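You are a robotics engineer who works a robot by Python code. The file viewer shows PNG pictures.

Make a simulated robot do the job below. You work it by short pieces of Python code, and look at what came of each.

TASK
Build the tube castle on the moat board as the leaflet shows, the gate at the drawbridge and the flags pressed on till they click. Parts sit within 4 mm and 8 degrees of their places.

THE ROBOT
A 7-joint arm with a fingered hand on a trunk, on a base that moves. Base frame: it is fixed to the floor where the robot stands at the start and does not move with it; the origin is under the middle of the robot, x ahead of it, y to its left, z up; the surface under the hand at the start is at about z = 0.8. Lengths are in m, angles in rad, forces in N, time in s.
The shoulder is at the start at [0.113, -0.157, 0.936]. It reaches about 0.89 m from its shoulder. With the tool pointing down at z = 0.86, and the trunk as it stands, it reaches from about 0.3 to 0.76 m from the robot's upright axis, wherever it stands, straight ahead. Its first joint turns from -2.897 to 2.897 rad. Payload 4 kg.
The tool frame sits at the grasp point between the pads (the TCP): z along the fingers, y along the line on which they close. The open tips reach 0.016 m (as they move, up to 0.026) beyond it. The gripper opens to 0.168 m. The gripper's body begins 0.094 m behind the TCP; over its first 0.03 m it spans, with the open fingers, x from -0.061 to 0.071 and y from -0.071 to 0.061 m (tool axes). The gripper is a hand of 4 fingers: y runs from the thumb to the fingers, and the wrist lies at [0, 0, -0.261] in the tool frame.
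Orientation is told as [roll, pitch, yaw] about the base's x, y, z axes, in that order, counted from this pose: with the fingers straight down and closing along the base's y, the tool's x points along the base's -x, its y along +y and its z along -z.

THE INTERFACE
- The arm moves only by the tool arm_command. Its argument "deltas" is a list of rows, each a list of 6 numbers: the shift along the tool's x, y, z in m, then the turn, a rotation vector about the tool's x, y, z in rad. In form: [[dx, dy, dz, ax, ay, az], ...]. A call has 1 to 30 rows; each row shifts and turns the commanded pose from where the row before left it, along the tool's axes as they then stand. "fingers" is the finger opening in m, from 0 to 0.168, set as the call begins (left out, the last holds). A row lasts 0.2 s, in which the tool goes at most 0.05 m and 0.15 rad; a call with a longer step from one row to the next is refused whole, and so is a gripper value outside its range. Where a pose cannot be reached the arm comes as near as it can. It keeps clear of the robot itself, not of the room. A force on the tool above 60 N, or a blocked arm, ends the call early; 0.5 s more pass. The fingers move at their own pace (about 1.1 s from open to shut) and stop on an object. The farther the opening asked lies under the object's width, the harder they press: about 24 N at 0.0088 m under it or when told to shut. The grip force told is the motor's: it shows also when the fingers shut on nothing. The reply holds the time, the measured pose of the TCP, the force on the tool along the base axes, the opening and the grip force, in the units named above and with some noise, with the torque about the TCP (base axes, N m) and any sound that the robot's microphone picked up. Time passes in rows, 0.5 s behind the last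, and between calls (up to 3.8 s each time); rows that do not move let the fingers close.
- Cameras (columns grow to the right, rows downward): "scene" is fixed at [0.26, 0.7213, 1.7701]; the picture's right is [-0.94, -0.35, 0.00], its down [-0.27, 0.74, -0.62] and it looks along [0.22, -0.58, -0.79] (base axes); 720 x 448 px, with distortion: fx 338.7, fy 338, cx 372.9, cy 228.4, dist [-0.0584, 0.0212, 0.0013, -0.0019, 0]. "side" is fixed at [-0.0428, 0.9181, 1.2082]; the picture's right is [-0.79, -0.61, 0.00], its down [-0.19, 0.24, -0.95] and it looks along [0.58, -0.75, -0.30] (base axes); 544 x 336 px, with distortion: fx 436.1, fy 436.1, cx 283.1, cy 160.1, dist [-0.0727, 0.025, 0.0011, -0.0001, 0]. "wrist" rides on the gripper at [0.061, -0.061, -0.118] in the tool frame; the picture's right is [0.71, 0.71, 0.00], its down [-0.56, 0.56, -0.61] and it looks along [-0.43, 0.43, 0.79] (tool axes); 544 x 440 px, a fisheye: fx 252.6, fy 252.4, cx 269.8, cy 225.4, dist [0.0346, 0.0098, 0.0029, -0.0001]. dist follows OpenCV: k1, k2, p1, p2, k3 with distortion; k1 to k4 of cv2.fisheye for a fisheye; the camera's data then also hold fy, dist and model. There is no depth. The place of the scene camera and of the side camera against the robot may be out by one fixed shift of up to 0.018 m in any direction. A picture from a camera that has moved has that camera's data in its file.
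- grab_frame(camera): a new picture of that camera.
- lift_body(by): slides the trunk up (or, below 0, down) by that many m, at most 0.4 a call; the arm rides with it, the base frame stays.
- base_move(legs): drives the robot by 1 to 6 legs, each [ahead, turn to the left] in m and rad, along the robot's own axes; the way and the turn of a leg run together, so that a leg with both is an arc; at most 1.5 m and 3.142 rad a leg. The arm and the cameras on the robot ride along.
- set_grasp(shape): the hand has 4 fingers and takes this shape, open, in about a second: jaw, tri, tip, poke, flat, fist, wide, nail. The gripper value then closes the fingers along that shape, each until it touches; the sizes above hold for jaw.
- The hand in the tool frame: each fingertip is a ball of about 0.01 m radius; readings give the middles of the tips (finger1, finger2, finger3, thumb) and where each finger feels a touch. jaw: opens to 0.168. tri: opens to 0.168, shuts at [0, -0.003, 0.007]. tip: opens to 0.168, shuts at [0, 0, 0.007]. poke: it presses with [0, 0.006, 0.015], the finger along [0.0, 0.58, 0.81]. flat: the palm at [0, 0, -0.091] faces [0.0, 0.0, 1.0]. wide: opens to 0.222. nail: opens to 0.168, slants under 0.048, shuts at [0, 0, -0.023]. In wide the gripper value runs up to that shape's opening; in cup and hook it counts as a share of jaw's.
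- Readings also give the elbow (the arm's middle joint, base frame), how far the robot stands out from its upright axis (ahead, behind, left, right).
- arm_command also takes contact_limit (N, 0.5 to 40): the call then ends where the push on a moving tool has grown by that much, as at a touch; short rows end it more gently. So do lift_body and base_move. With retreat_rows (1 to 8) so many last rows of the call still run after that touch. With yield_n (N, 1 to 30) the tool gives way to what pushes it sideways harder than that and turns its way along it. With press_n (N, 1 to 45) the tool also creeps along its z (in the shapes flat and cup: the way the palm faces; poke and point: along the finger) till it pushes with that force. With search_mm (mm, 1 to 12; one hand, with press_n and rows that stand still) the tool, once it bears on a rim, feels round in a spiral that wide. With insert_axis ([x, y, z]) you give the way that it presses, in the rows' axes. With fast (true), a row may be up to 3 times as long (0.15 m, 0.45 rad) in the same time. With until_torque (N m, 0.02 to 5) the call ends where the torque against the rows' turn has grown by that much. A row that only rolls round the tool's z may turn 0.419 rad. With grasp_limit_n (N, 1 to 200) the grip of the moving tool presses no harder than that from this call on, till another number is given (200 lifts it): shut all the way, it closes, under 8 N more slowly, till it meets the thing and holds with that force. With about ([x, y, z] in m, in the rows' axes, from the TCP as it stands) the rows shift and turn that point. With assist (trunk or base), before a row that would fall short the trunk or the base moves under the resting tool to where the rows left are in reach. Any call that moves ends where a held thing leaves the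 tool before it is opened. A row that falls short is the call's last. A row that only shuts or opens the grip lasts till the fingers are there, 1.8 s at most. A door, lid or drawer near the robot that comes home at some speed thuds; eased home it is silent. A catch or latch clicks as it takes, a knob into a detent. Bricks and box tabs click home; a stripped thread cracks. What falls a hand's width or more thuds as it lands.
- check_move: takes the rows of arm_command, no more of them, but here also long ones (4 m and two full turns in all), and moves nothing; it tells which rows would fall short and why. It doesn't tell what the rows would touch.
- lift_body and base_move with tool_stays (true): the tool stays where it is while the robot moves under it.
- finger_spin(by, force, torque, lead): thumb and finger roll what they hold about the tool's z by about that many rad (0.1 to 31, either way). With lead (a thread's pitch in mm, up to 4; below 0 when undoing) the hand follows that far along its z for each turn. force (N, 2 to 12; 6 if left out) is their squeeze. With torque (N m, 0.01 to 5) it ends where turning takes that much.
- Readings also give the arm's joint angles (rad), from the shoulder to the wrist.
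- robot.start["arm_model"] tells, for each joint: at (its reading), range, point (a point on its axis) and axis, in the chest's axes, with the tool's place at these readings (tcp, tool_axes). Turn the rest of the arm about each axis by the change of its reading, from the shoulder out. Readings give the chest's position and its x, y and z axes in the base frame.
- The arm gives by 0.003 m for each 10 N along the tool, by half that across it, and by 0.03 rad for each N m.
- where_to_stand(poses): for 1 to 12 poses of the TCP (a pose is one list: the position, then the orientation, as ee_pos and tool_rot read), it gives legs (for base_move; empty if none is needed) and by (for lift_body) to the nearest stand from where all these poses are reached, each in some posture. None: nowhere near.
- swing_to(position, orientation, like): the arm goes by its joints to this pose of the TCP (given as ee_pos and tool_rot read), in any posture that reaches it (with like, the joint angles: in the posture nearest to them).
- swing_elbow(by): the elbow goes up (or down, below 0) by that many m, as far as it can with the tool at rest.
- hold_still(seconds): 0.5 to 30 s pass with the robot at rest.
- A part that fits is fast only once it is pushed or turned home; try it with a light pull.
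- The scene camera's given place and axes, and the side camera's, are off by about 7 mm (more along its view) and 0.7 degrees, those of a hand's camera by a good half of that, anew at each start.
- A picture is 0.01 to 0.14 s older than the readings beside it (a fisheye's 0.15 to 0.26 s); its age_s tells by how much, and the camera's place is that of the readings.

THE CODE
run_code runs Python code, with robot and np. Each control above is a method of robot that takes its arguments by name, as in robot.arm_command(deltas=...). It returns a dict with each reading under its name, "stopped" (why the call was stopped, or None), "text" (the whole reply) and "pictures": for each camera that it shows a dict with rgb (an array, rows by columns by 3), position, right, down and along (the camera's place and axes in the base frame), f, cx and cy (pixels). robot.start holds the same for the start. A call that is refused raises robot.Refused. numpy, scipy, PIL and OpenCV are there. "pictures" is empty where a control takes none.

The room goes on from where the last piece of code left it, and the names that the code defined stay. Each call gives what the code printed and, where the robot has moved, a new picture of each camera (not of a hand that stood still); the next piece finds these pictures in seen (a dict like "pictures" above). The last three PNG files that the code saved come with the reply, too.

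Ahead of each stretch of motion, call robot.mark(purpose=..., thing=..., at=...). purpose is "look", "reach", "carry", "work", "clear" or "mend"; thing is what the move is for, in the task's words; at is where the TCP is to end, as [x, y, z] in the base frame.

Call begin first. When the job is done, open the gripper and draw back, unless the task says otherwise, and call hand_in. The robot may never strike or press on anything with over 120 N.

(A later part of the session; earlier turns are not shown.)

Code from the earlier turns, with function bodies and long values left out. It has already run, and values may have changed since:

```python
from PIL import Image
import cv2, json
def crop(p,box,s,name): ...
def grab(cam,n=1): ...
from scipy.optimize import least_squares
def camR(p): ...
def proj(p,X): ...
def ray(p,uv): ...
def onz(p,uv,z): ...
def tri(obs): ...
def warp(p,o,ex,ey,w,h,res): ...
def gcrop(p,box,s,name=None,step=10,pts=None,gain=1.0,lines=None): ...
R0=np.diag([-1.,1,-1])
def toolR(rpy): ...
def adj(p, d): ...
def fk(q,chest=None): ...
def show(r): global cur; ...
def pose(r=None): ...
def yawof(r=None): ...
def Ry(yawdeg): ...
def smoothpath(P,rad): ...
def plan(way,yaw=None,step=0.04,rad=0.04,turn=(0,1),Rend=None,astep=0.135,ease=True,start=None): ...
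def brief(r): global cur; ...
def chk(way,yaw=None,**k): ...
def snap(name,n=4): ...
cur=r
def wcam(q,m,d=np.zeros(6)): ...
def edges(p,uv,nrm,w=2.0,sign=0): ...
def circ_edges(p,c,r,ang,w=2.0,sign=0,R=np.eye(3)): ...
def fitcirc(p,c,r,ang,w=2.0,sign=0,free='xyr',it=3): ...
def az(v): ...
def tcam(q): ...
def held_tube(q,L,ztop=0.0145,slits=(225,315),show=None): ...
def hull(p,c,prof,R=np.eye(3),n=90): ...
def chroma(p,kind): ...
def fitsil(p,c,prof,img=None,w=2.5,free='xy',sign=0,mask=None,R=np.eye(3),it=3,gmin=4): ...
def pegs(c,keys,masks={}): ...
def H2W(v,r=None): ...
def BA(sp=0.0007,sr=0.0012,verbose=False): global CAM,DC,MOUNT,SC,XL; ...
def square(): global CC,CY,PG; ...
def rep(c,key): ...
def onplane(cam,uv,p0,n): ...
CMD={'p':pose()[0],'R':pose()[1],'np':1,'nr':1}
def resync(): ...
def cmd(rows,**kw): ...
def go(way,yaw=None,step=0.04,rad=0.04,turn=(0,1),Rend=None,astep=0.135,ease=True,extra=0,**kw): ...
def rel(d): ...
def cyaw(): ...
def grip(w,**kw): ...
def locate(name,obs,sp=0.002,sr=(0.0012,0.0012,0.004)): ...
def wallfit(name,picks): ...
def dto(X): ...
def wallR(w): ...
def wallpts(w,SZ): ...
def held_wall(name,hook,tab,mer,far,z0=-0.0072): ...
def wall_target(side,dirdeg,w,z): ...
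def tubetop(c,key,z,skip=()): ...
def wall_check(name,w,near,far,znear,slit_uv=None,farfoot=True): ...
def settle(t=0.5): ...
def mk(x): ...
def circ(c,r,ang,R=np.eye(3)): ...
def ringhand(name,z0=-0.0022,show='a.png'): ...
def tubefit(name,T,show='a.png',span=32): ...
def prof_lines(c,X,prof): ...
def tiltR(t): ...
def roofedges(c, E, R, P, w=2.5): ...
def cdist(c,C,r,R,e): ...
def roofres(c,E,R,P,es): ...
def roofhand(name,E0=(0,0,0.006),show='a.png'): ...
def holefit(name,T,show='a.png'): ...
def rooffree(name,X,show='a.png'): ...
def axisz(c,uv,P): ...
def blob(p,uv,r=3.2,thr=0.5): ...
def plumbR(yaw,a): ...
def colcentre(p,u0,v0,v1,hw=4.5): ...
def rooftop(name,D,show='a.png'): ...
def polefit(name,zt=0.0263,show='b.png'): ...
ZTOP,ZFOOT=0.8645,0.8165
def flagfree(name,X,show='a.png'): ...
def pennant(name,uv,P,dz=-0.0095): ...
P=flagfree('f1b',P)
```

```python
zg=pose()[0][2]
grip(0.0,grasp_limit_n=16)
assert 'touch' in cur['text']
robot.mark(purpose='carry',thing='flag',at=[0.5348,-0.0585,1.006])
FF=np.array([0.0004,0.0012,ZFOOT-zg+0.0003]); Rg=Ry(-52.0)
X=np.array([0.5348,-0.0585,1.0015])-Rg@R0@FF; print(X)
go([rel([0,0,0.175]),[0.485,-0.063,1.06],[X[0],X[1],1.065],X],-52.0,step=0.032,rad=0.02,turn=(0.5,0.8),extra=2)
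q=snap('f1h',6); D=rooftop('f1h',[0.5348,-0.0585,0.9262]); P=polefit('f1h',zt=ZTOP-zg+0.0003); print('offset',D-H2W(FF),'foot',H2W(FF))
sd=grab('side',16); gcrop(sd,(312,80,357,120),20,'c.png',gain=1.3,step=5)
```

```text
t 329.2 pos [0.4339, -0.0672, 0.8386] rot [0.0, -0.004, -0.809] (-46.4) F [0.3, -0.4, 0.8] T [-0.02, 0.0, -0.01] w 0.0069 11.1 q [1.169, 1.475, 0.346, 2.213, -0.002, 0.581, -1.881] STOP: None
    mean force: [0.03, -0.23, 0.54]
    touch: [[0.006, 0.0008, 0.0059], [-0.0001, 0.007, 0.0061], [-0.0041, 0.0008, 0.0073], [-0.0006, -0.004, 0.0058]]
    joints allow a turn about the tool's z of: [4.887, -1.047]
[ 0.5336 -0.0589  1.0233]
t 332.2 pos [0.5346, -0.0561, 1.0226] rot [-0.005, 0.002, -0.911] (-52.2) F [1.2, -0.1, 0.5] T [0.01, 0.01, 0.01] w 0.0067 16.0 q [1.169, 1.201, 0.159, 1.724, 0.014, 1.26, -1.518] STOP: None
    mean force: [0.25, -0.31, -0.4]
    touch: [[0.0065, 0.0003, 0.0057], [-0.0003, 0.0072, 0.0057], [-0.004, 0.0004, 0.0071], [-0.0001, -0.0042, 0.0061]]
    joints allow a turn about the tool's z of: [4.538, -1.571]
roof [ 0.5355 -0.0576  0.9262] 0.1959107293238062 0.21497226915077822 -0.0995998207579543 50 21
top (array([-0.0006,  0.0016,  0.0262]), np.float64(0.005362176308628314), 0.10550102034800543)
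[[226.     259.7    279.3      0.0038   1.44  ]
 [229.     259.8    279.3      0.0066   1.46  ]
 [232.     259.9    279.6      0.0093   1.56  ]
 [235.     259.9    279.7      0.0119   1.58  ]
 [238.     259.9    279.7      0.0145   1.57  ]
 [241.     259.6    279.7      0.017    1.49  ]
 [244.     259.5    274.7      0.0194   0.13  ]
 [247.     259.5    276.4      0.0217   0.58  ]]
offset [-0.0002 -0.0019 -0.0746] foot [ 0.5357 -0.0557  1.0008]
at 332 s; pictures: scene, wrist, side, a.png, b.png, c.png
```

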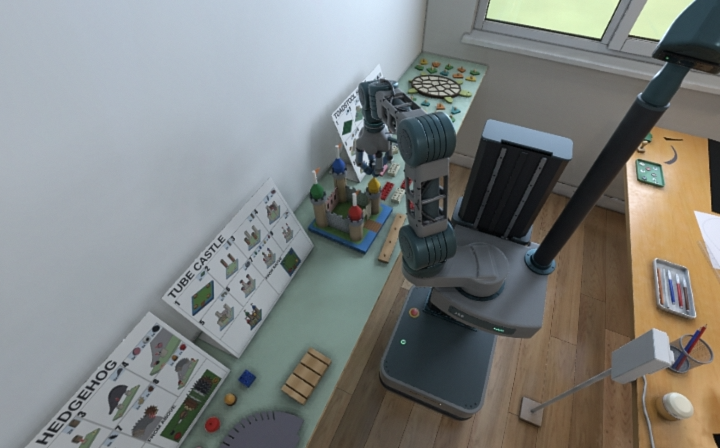

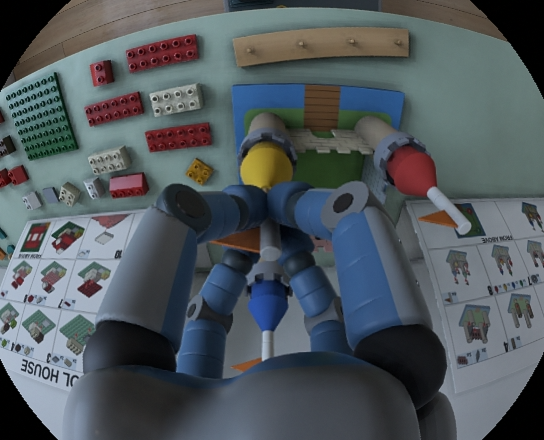

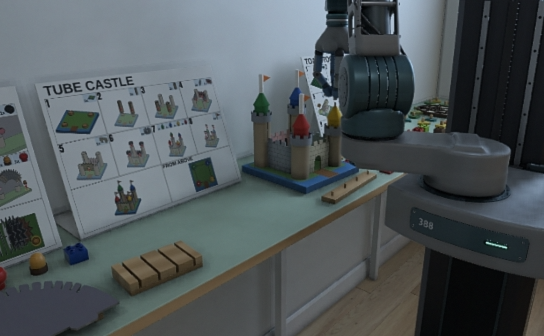

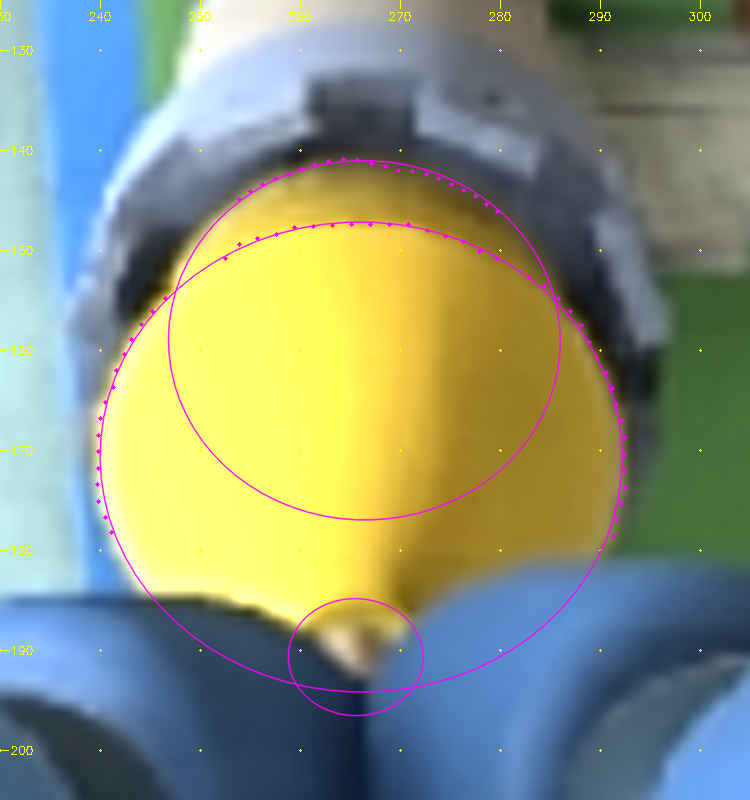

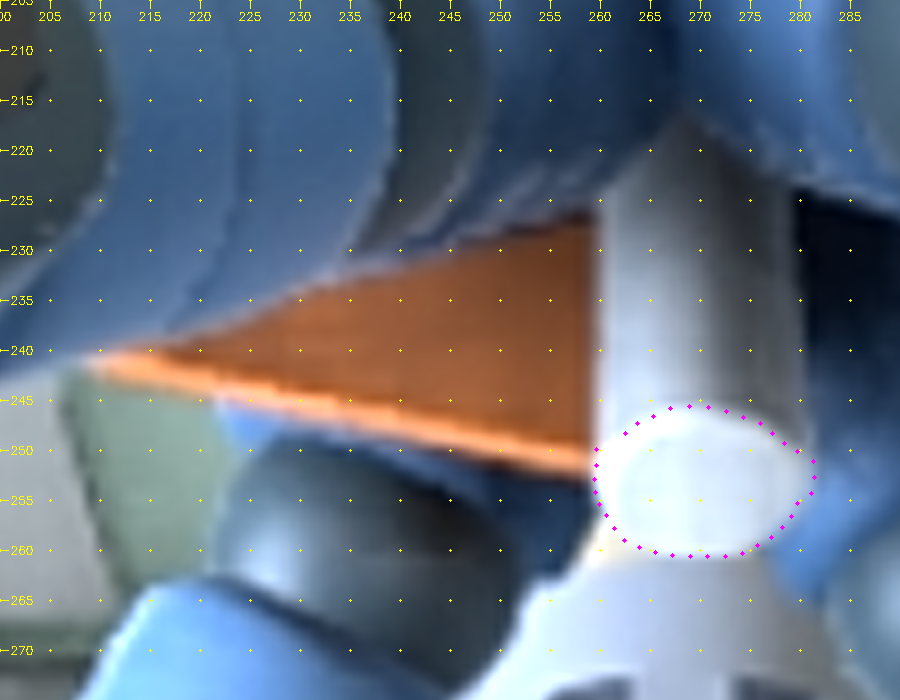

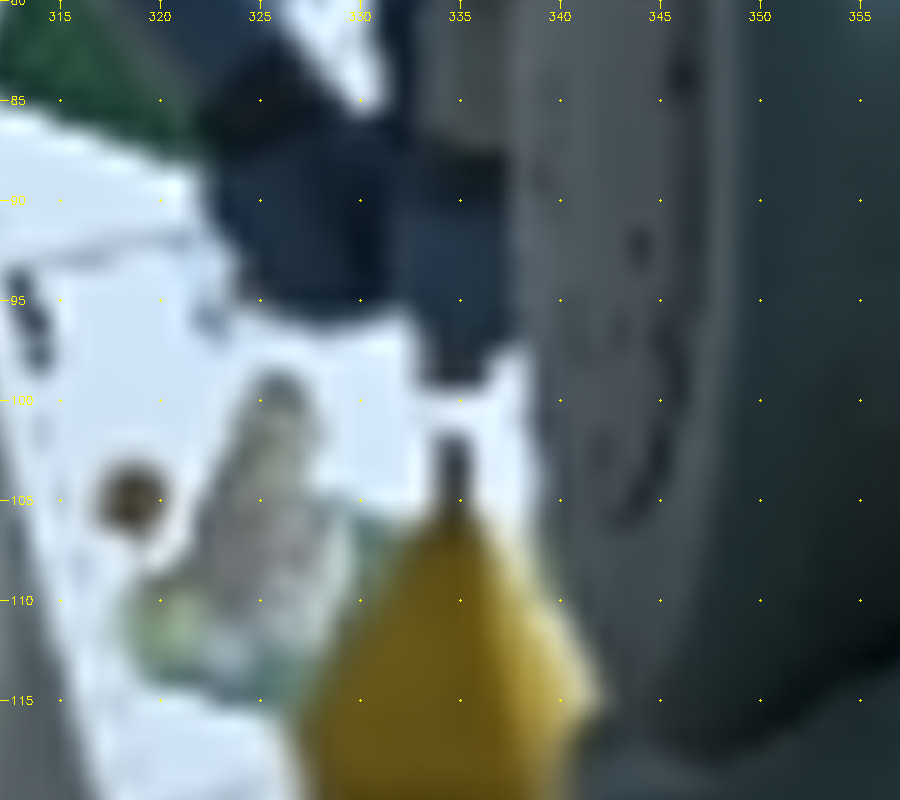

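```python
FF=np.array([-0.0009,0.0013,ZFOOT-zg+0.0003])
pennant('f1h',(208.7,241.0),P)
go([rel([0.0006,-0.0026,-0.001]),rel([0.0006,-0.0026,-0.003])],Rend=CMD['R'],step=0.004,rad=0.001,extra=3)
q=snap('f1i',6); D=rooftop('f1i',np.r_[H2W(FF)[:2],0.9262]); P=polefit('f1i',zt=ZTOP-zg+0.0003,show=None); print('offset',D-H2W(FF),'foot',H2W(FF))
sd=grab('side',16); gcrop(sd,(312,80,357,120),20,'c.png',gain=1.3,step=5); print(colcentre(sd,334.6,98,104,hw=3))
```

```text
f1h len 0.0335 azH -45.0 world -97.3
t 333.8 pos [0.5343, -0.059, 1.02] rot [-0.003, 0.002, -0.911] (-52.2) F [-0.1, -0.2, 0.5] T [-0.01, 0.03, 0.03] w 0.0062 15.6 q [1.175, 1.201, 0.166, 1.724, 0.014, 1.253, -1.524] STOP: None
    mean force: [0.15, 0.11, 0.11]
    touch: [[0.0064, 0.0006, 0.0056], [0.0003, 0.0075, 0.0058], [-0.0046, -0.0004, 0.0067], [0.0001, -0.0045, 0.0065]]
    joints allow a turn about the tool's z of: [4.538, -1.571]
roof [ 0.5346 -0.0571  0.9262] 0.10224808819326711 0.10164697307886479 0.0010485635391317945 49 21
top (array([-0.0006,  0.0014,  0.0262]), np.float64(0.005285669343583618), 0.07828474097248483)
[[226.     259.4    279.3      0.0039   1.35  ]
 [229.     259.4    279.3      0.0067   1.34  ]
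 [232.     259.4    279.4      0.0094   1.37  ]
 [235.     259.4    279.7      0.012    1.44  ]
 [238.     259.4    279.7      0.0145   1.44  ]
 [241.     259.4    279.7      0.017    1.43  ]
 [244.     259.4    279.       0.0194   1.24  ]
 [247.     259.4    276.6      0.0218   0.61  ]]
offset [-0.0001  0.0004 -0.072 ] foot [ 0.5347 -0.0575  0.9982]
[(98, 335.08, 471), (99, 335.1, 611), (100, 335.18, 518), (101, 336.16, 115), (102, 334.64, 216), (103, 334.6, 300), (104, 334.59, 305)]
at 334 s; pictures: scene, wrist, side, a.png, c.png
```

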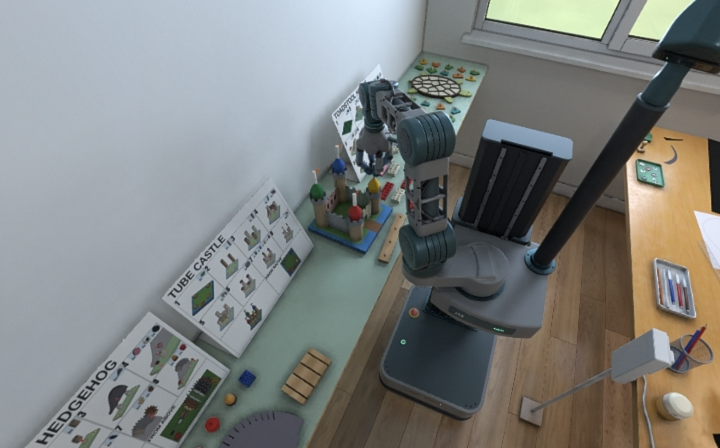

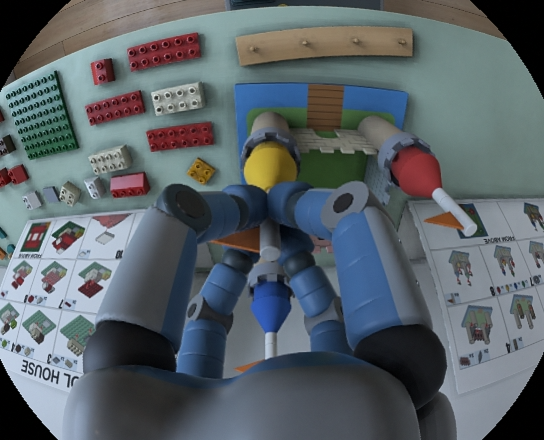

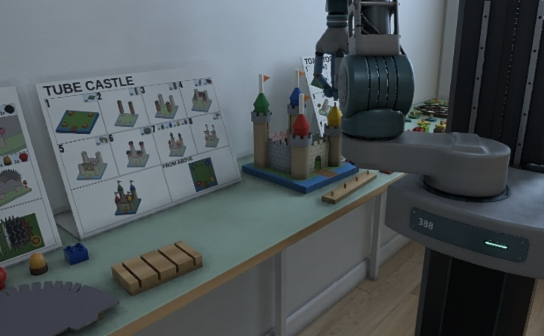

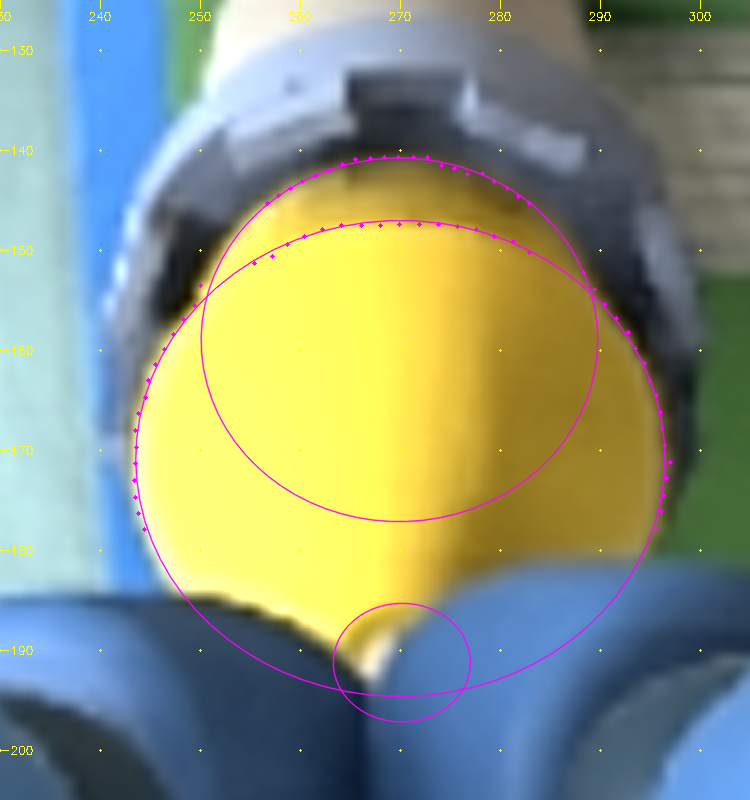

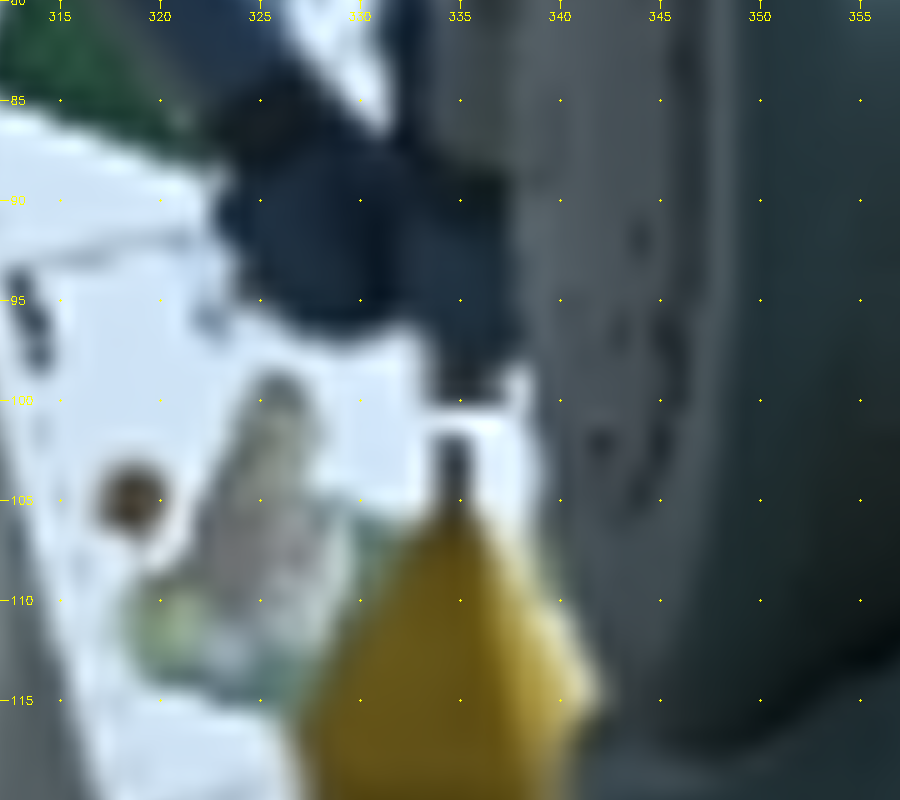

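```python
robot.mark(purpose='work',thing='flag',at=[0.535,-0.0585,1.006])
go([rel([0.0007,0.0005,-0.0015]),rel([0.0007,0.0005,-0.0175])],Rend=CMD['R'],step=0.003,rad=0.001,contact_limit=3)
print('foot',H2W(FF))
sd0=grab('side',10); q0=snap('f1j',5)
if 'snap' in cur['text']:
    go([rel([0,0,0.004])],Rend=CMD['R'],step=0.003,contact_limit=3,extra=2)
sd1=grab('side',12); q1=snap('f1k',5)
Image.fromarray(np.hstack([gcrop(x,(315,90,352,140),14,None,gain=1.5,step=5) for x in(sd0,sd1)])).save('c.png')
Image.fromarray(np.hstack([gcrop(x,(230,120,305,200),7,None,gain=1.5,step=10) for x in(q0,q1)])).save('a.png')
```

```text
t 335.8 pos [0.534, -0.0614, 1.0069] rot [-0.003, 0.002, -0.911] (-52.2) F [-0.9, 0.6, -0.4] T [0.04, 0.02, 0.01] w 0.006 13.0 q [1.168, 1.21, 0.183, 1.752, 0.01, 1.208, -1.524] STOP: stopped in row 7: the force on the tool changed by as much as was asked; the commanded pose now lies on the row's line, as far along as the tool got
    touch: [[0.0053, -0.0001, 0.0058], [-0.0005, 0.0067, 0.0064], [-0.0041, 0.0, 0.0072], [0.0, -0.0041, 0.0063]]
    joints allow a turn about the tool's z of: [4.538, -1.571]
    heard: snap
    stopped in row 7: the force on the tool changed by as much as was asked; the commanded pose now lies on the row's line, as far along as the tool got
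foot [ 0.5344 -0.0599  0.9851]
t 337.3 pos [0.5338, -0.0603, 1.011] rot [-0.003, 0.002, -0.911] (-52.2) F [-0.9, -0.1, 0.8] T [0.04, 0.0, -0.01] w 0.0063 10.7 q [1.169, 1.208, 0.178, 1.744, 0.012, 1.222, -1.524] STOP: None
    mean force: [-0.31, 0.18, -0.18]
    touch: [[0.0051, -0.0002, 0.0069], [-0.0002, 0.0064, 0.0056], [-0.0041, 0.0001, 0.0072], [0.0001, -0.0043, 0.0065]]
    joints allow a turn about the tool's z of: [4.538, -1.571]
at 337 s; pictures: scene, wrist, side, c.png, a.png
```

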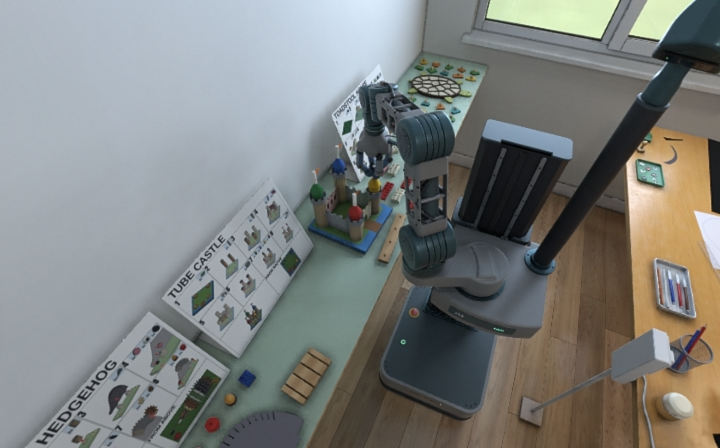

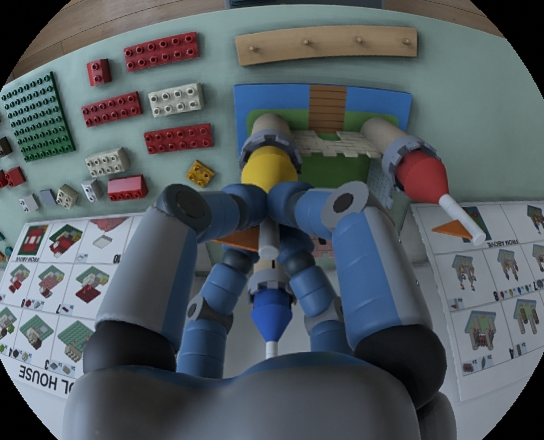

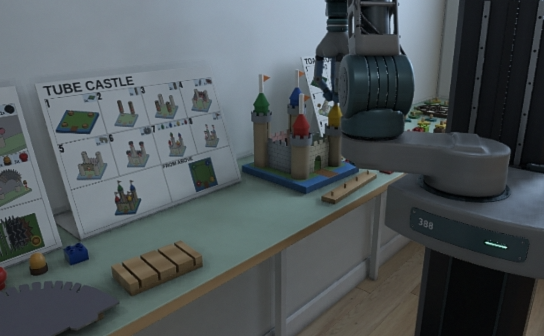

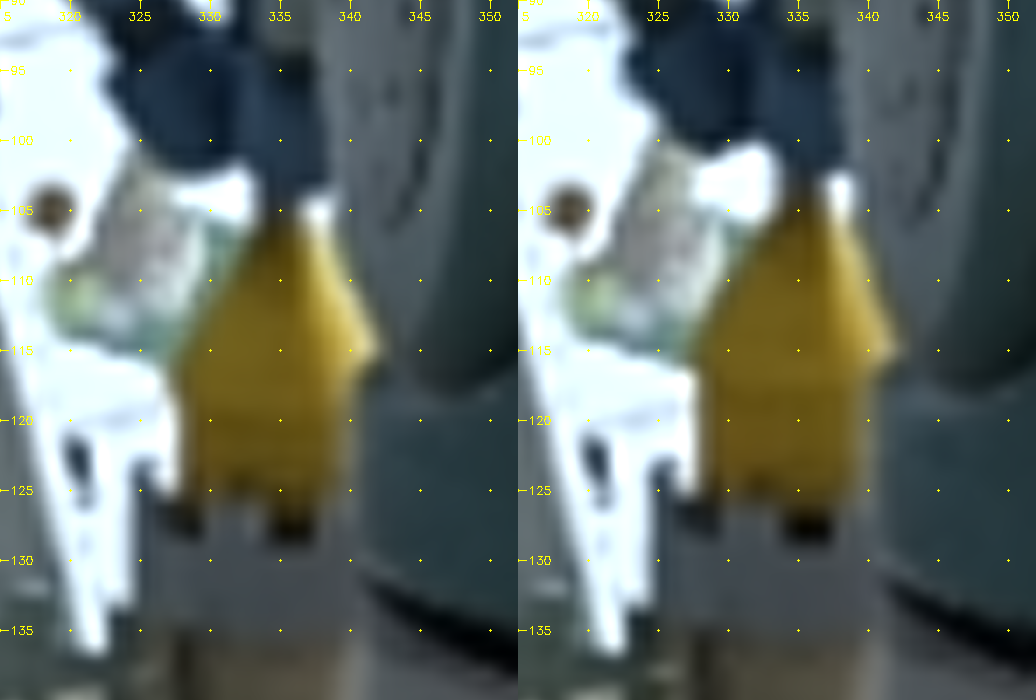

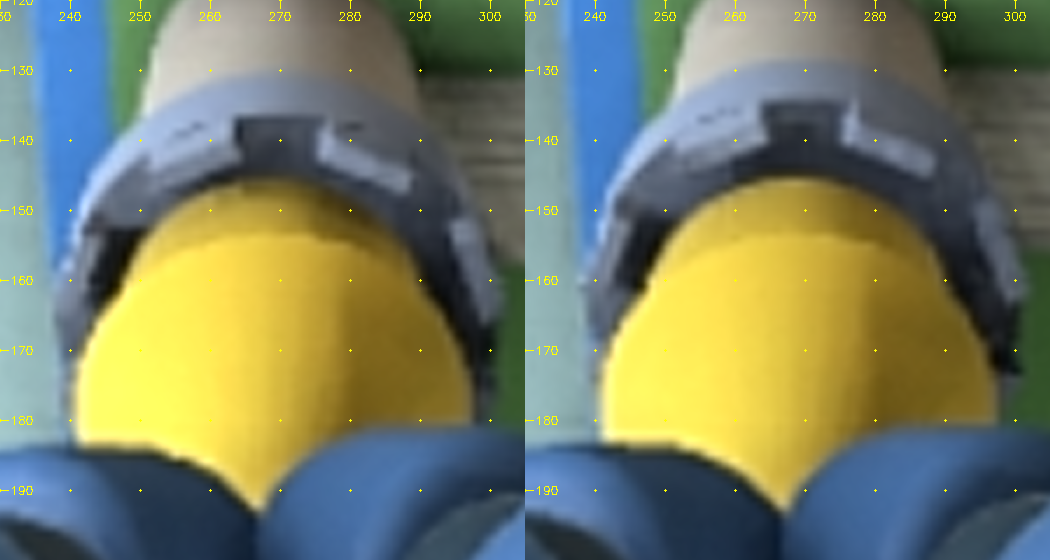

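```python
go([rel([0,0.0004,-0.0046])],Rend=CMD['R'],step=0.003,contact_limit=2.5)
robot.mark(purpose='clear',thing='flag',at=[0.47,-0.01,1.17])
grip(0.05)
go([rel([0,0,0.09]),[0.47,-0.01,1.17]],-51.1,step=0.04,rad=0.02,extra=3)
q=snap('end',8)
gcrop(q,(110,50,430,330),3.4,'a.png',gain=1.5,step=20)
gcrop(grab('side',12),(235,55,365,200),7,'b.png',gain=1.5)
gcrop(grab('scene',12),(295,135,410,265),8,'c.png',gain=1.25)
```

```text
t 338.7 pos [0.534, -0.0596, 1.0058] rot [-0.003, 0.002, -0.911] (-52.2) F [-0.9, -0.2, 0.6] T [-0.02, 0.0, -0.01] w 0.0063 12.7 q [1.166, 1.211, 0.182, 1.754, 0.01, 1.208, -1.524] STOP: stopped in row 3: the force on the tool changed by as much as was asked; the commanded pose now lies on the row's line, as far along as the tool got
    touch: [[0.0057, 0.0006, 0.0075], [0.0009, 0.0064, 0.006], [-0.0042, -0.0002, 0.0069], [0.0004, -0.0033, 0.0052]]
    joints allow a turn about the tool's z of: [4.538, -1.571]
    stopped in row 3: the force on the tool changed by as much as was asked; the commanded pose now lies on the row's line, as far along as the tool got
t 339.9 pos [0.5341, -0.0596, 1.0056] rot [-0.003, 0.002, -0.911] (-52.2) F [0.1, -0.6, -0.4] T [-0.05, 0.0, 0.01] w 0.0518 0.0 q [1.166, 1.211, 0.182, 1.756, 0.012, 1.208, -1.524] STOP: None
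    mean force: [-0.13, -0.26, 0.25]
    joints allow a turn about the tool's z of: [4.538, -1.571]
t 341.8 pos [0.4719, -0.0104, 1.1709] rot [-0.003, -0.002, -0.892] (-51.1) F [-0.1, 0.5, 0.2] T [-0.04, -0.01, -0.02] w 0.0519 0.0 q [1.225, 1.199, -0.141, 1.543, -0.01, 1.74, -1.569] STOP: None
    mean force: [-0.18, 0.27, 0.12]
    joints allow a turn about the tool's z of: [4.538, -1.396]
at 342 s; pictures: scene, wrist, side, a.png, b.png, c.png
```

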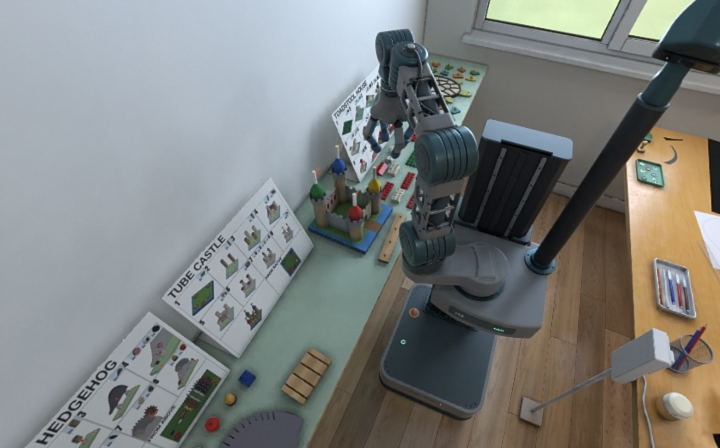

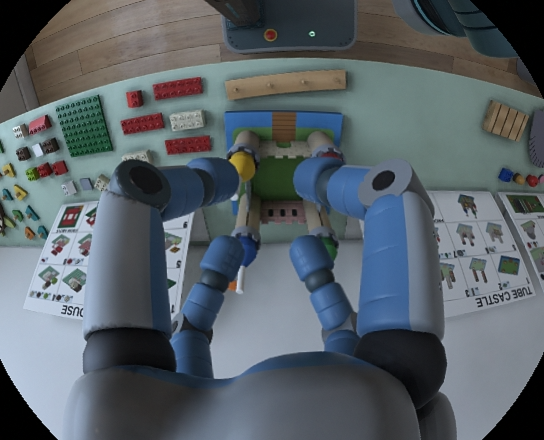

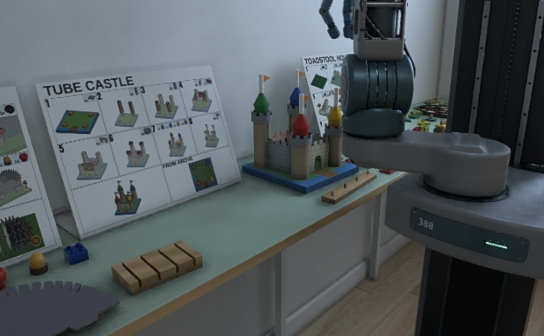

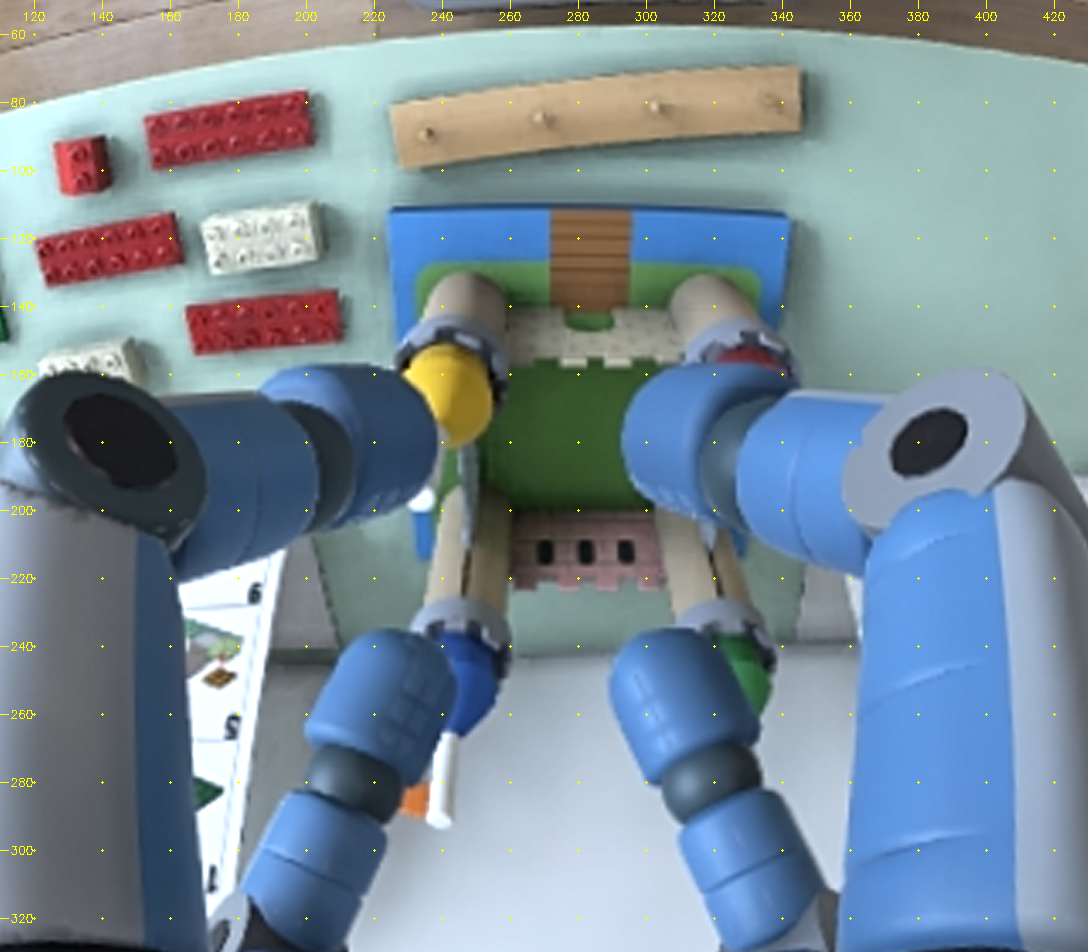

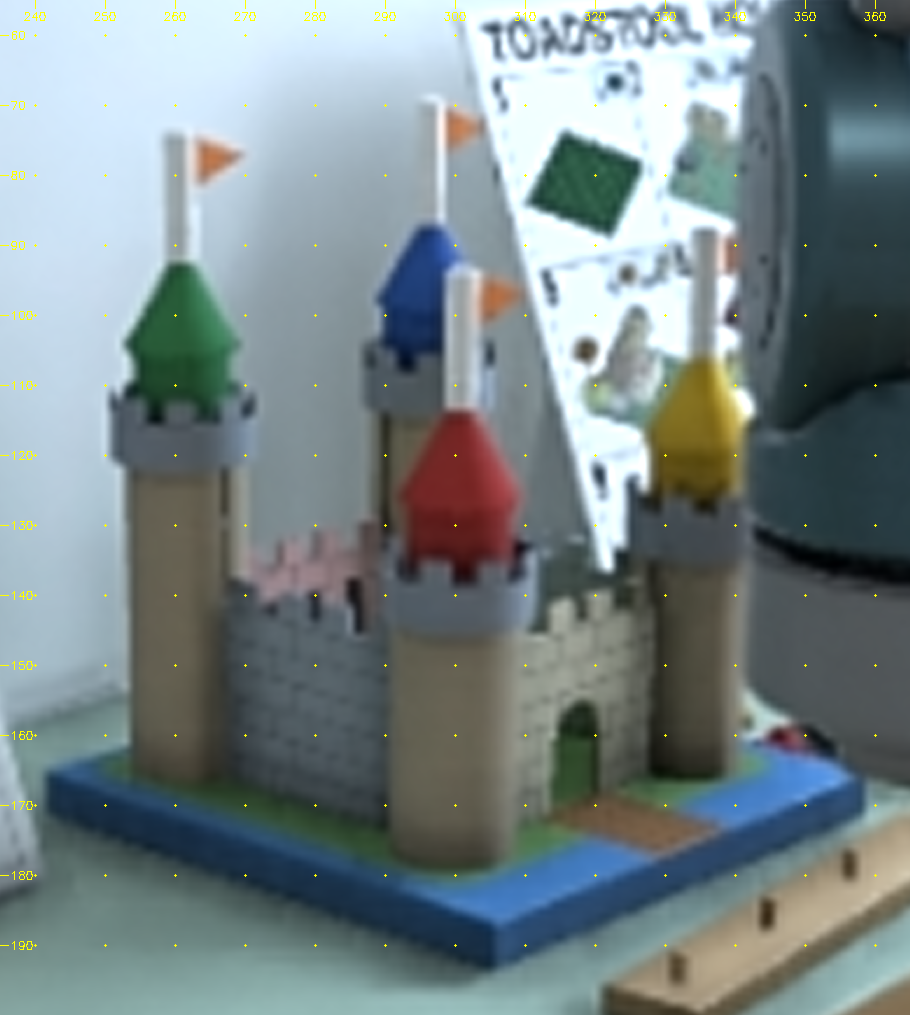

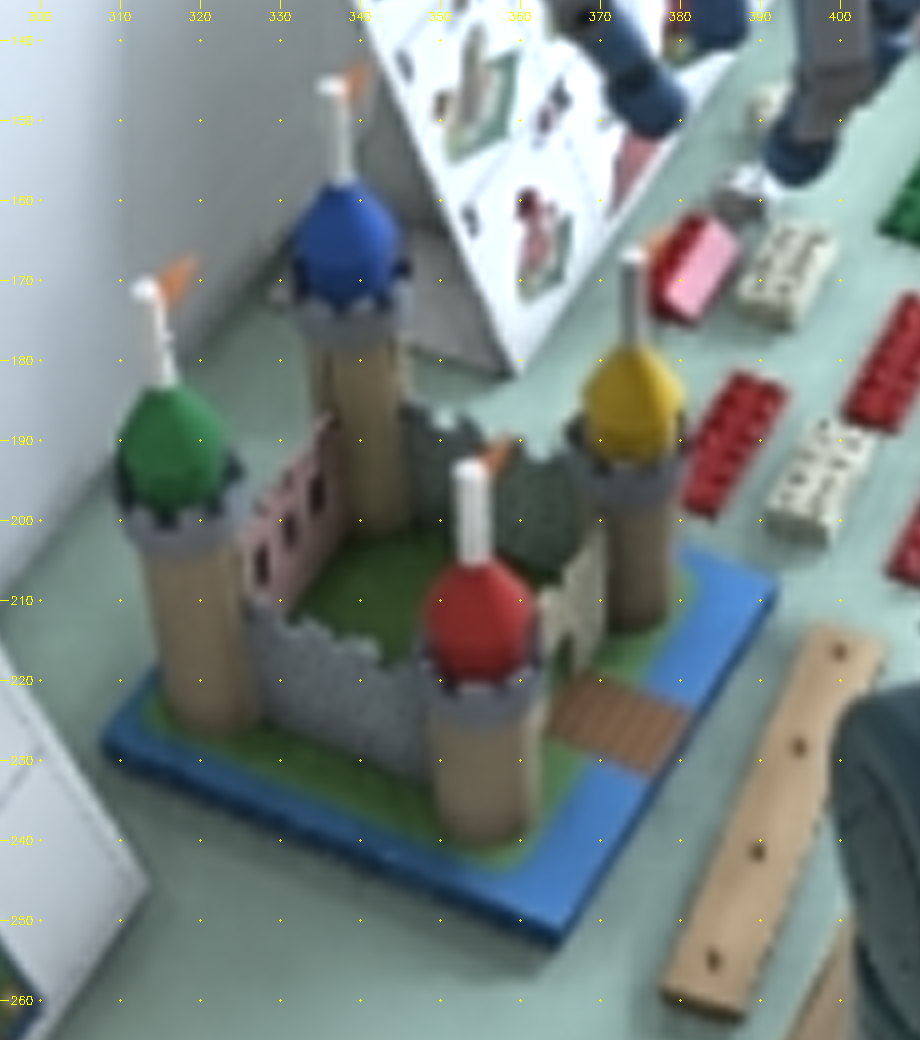

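```python
sd=grab('side',16); sc=grab('scene',16)
obs={'BL':((260.5,74.3),(313.2,171.2)),'BR':((296.6,69.3),(336.4,145.8)),'FL':((301.0,93.5),(353.6,193.6)),'FR':((335.7,88.0),(374.0,167.2))}
for k,(a,b) in obs.items():
    b=blob(sc,b,r=2.2)
    s=least_squares(lambda X:np.r_[proj(DC,X[None])[0]-a,proj(SC,X[None])[0]-b],np.r_[PG[k][:2],1.05],x_scale=0.001)
    print(k,s.x,'off axis mm',np.round((s.x[:2]-PG[k][:2])*1000,1),'res',np.round(s.fun,2))
st=robot.start['pictures']
A=np.vstack([st['scene']['rgb'][40:448,60:520],sc['rgb'][40:448,60:520]])
Image.fromarray(cv2.resize(np.hstack([st['scene']['rgb'][40:448,130:510],sc['rgb'][40:448,130:510]]),None,fx=2,fy=2,interpolation=cv2.INTER_CUBIC)).save('a.png')
gcrop(sc,(160,175,320,362),6,'b.png',gain=1.15,step=0)
```

```text
BL [0.6859 0.0604 1.0663] off axis mm [ 2.7 -0.5] res [-0.01  0.    0.01 -0.  ]
BR [ 0.6692 -0.0729  1.0687] off axis mm [0.4 0.1] res [ 0.01 -0.   -0.01  0.  ]
FL [0.5478 0.0761 1.0329] off axis mm [-1.5  0.8] res [-0.  0.  0. -0.]
FR [ 0.5353 -0.0611  1.0309] off axis mm [ 0.4 -2.5] res [ 0.1  -0.02 -0.12  0.04]
at 342 s; pictures: a.png, b.png
```

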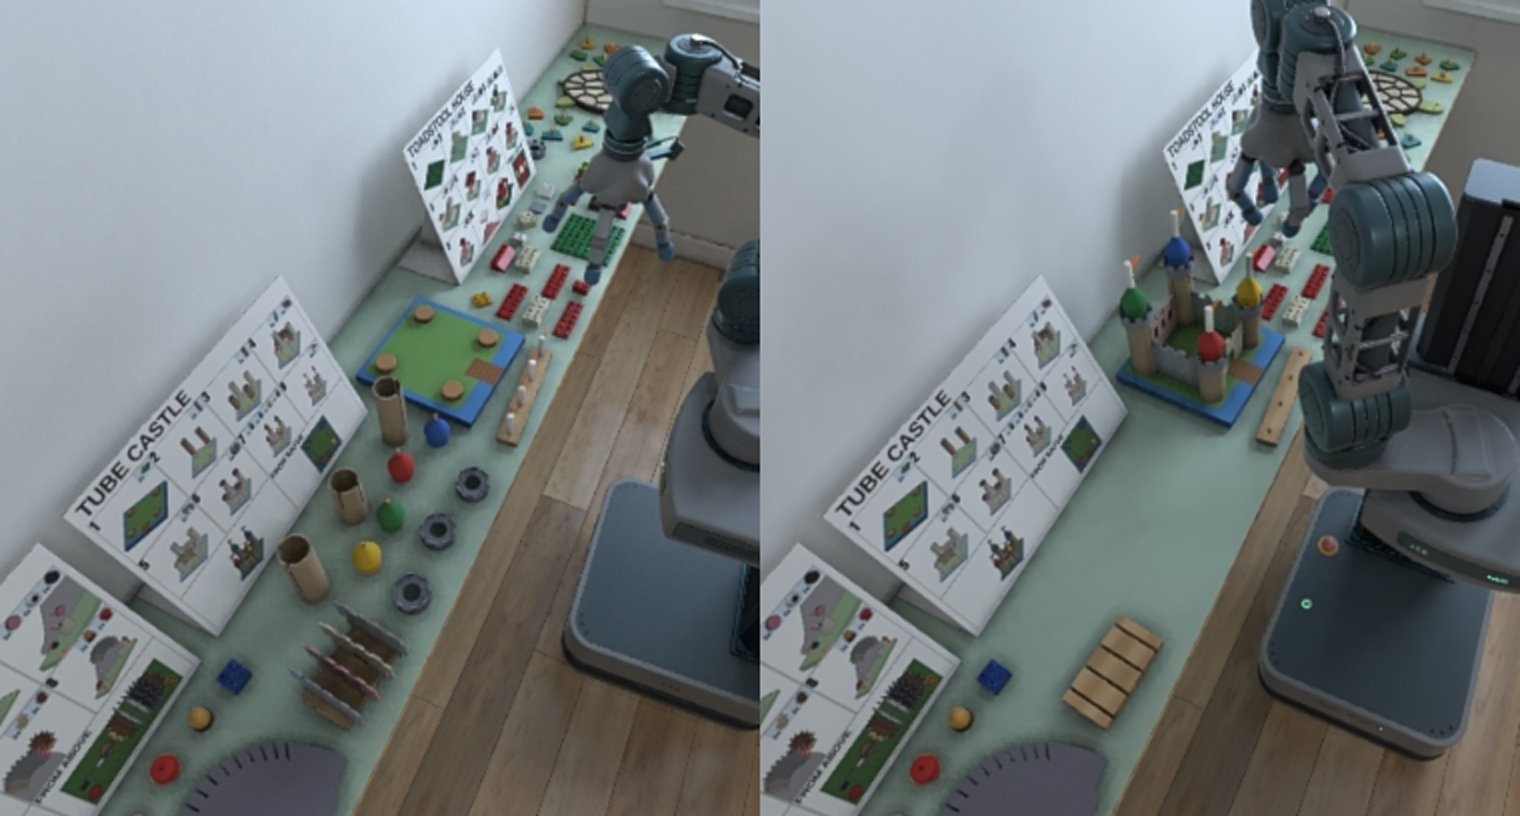

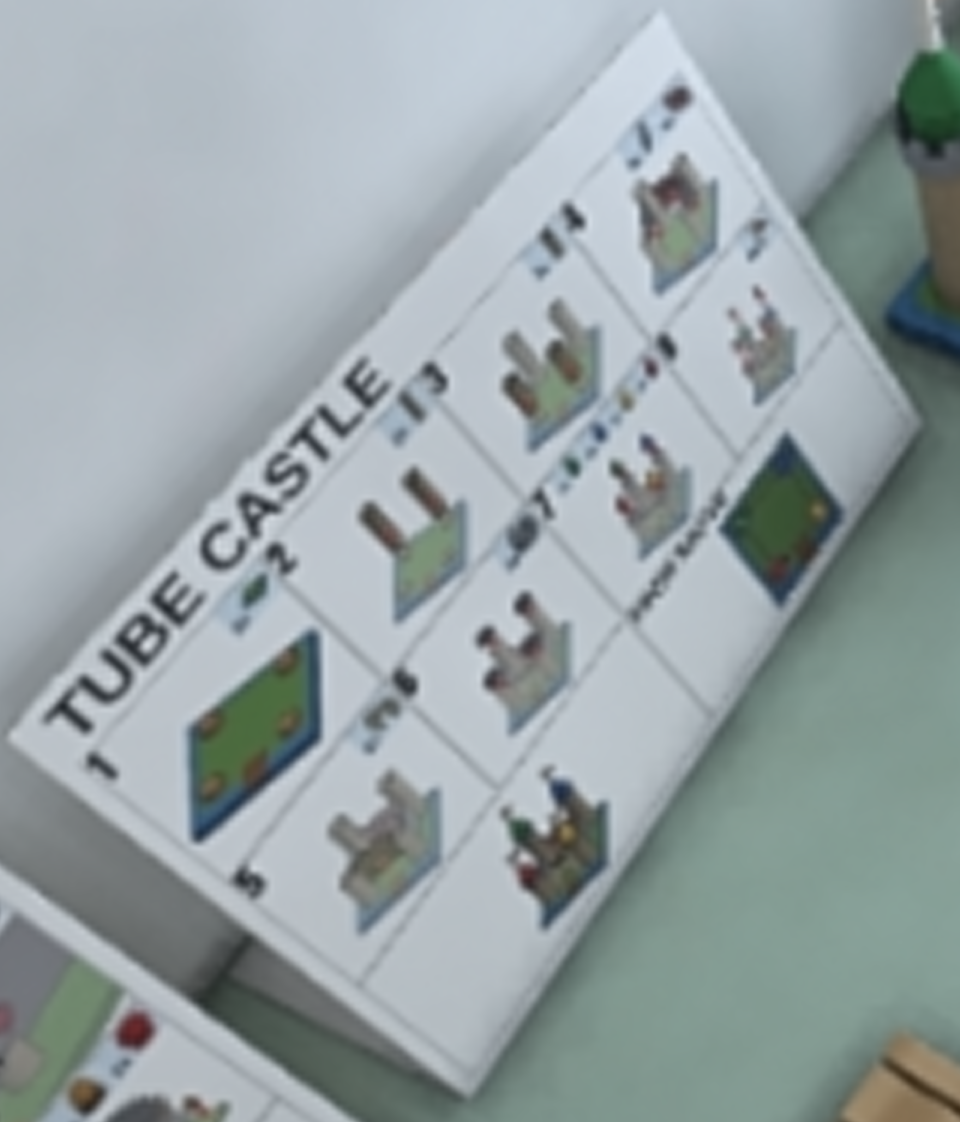

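Request:
hand_in()

```text
Handed in.
```

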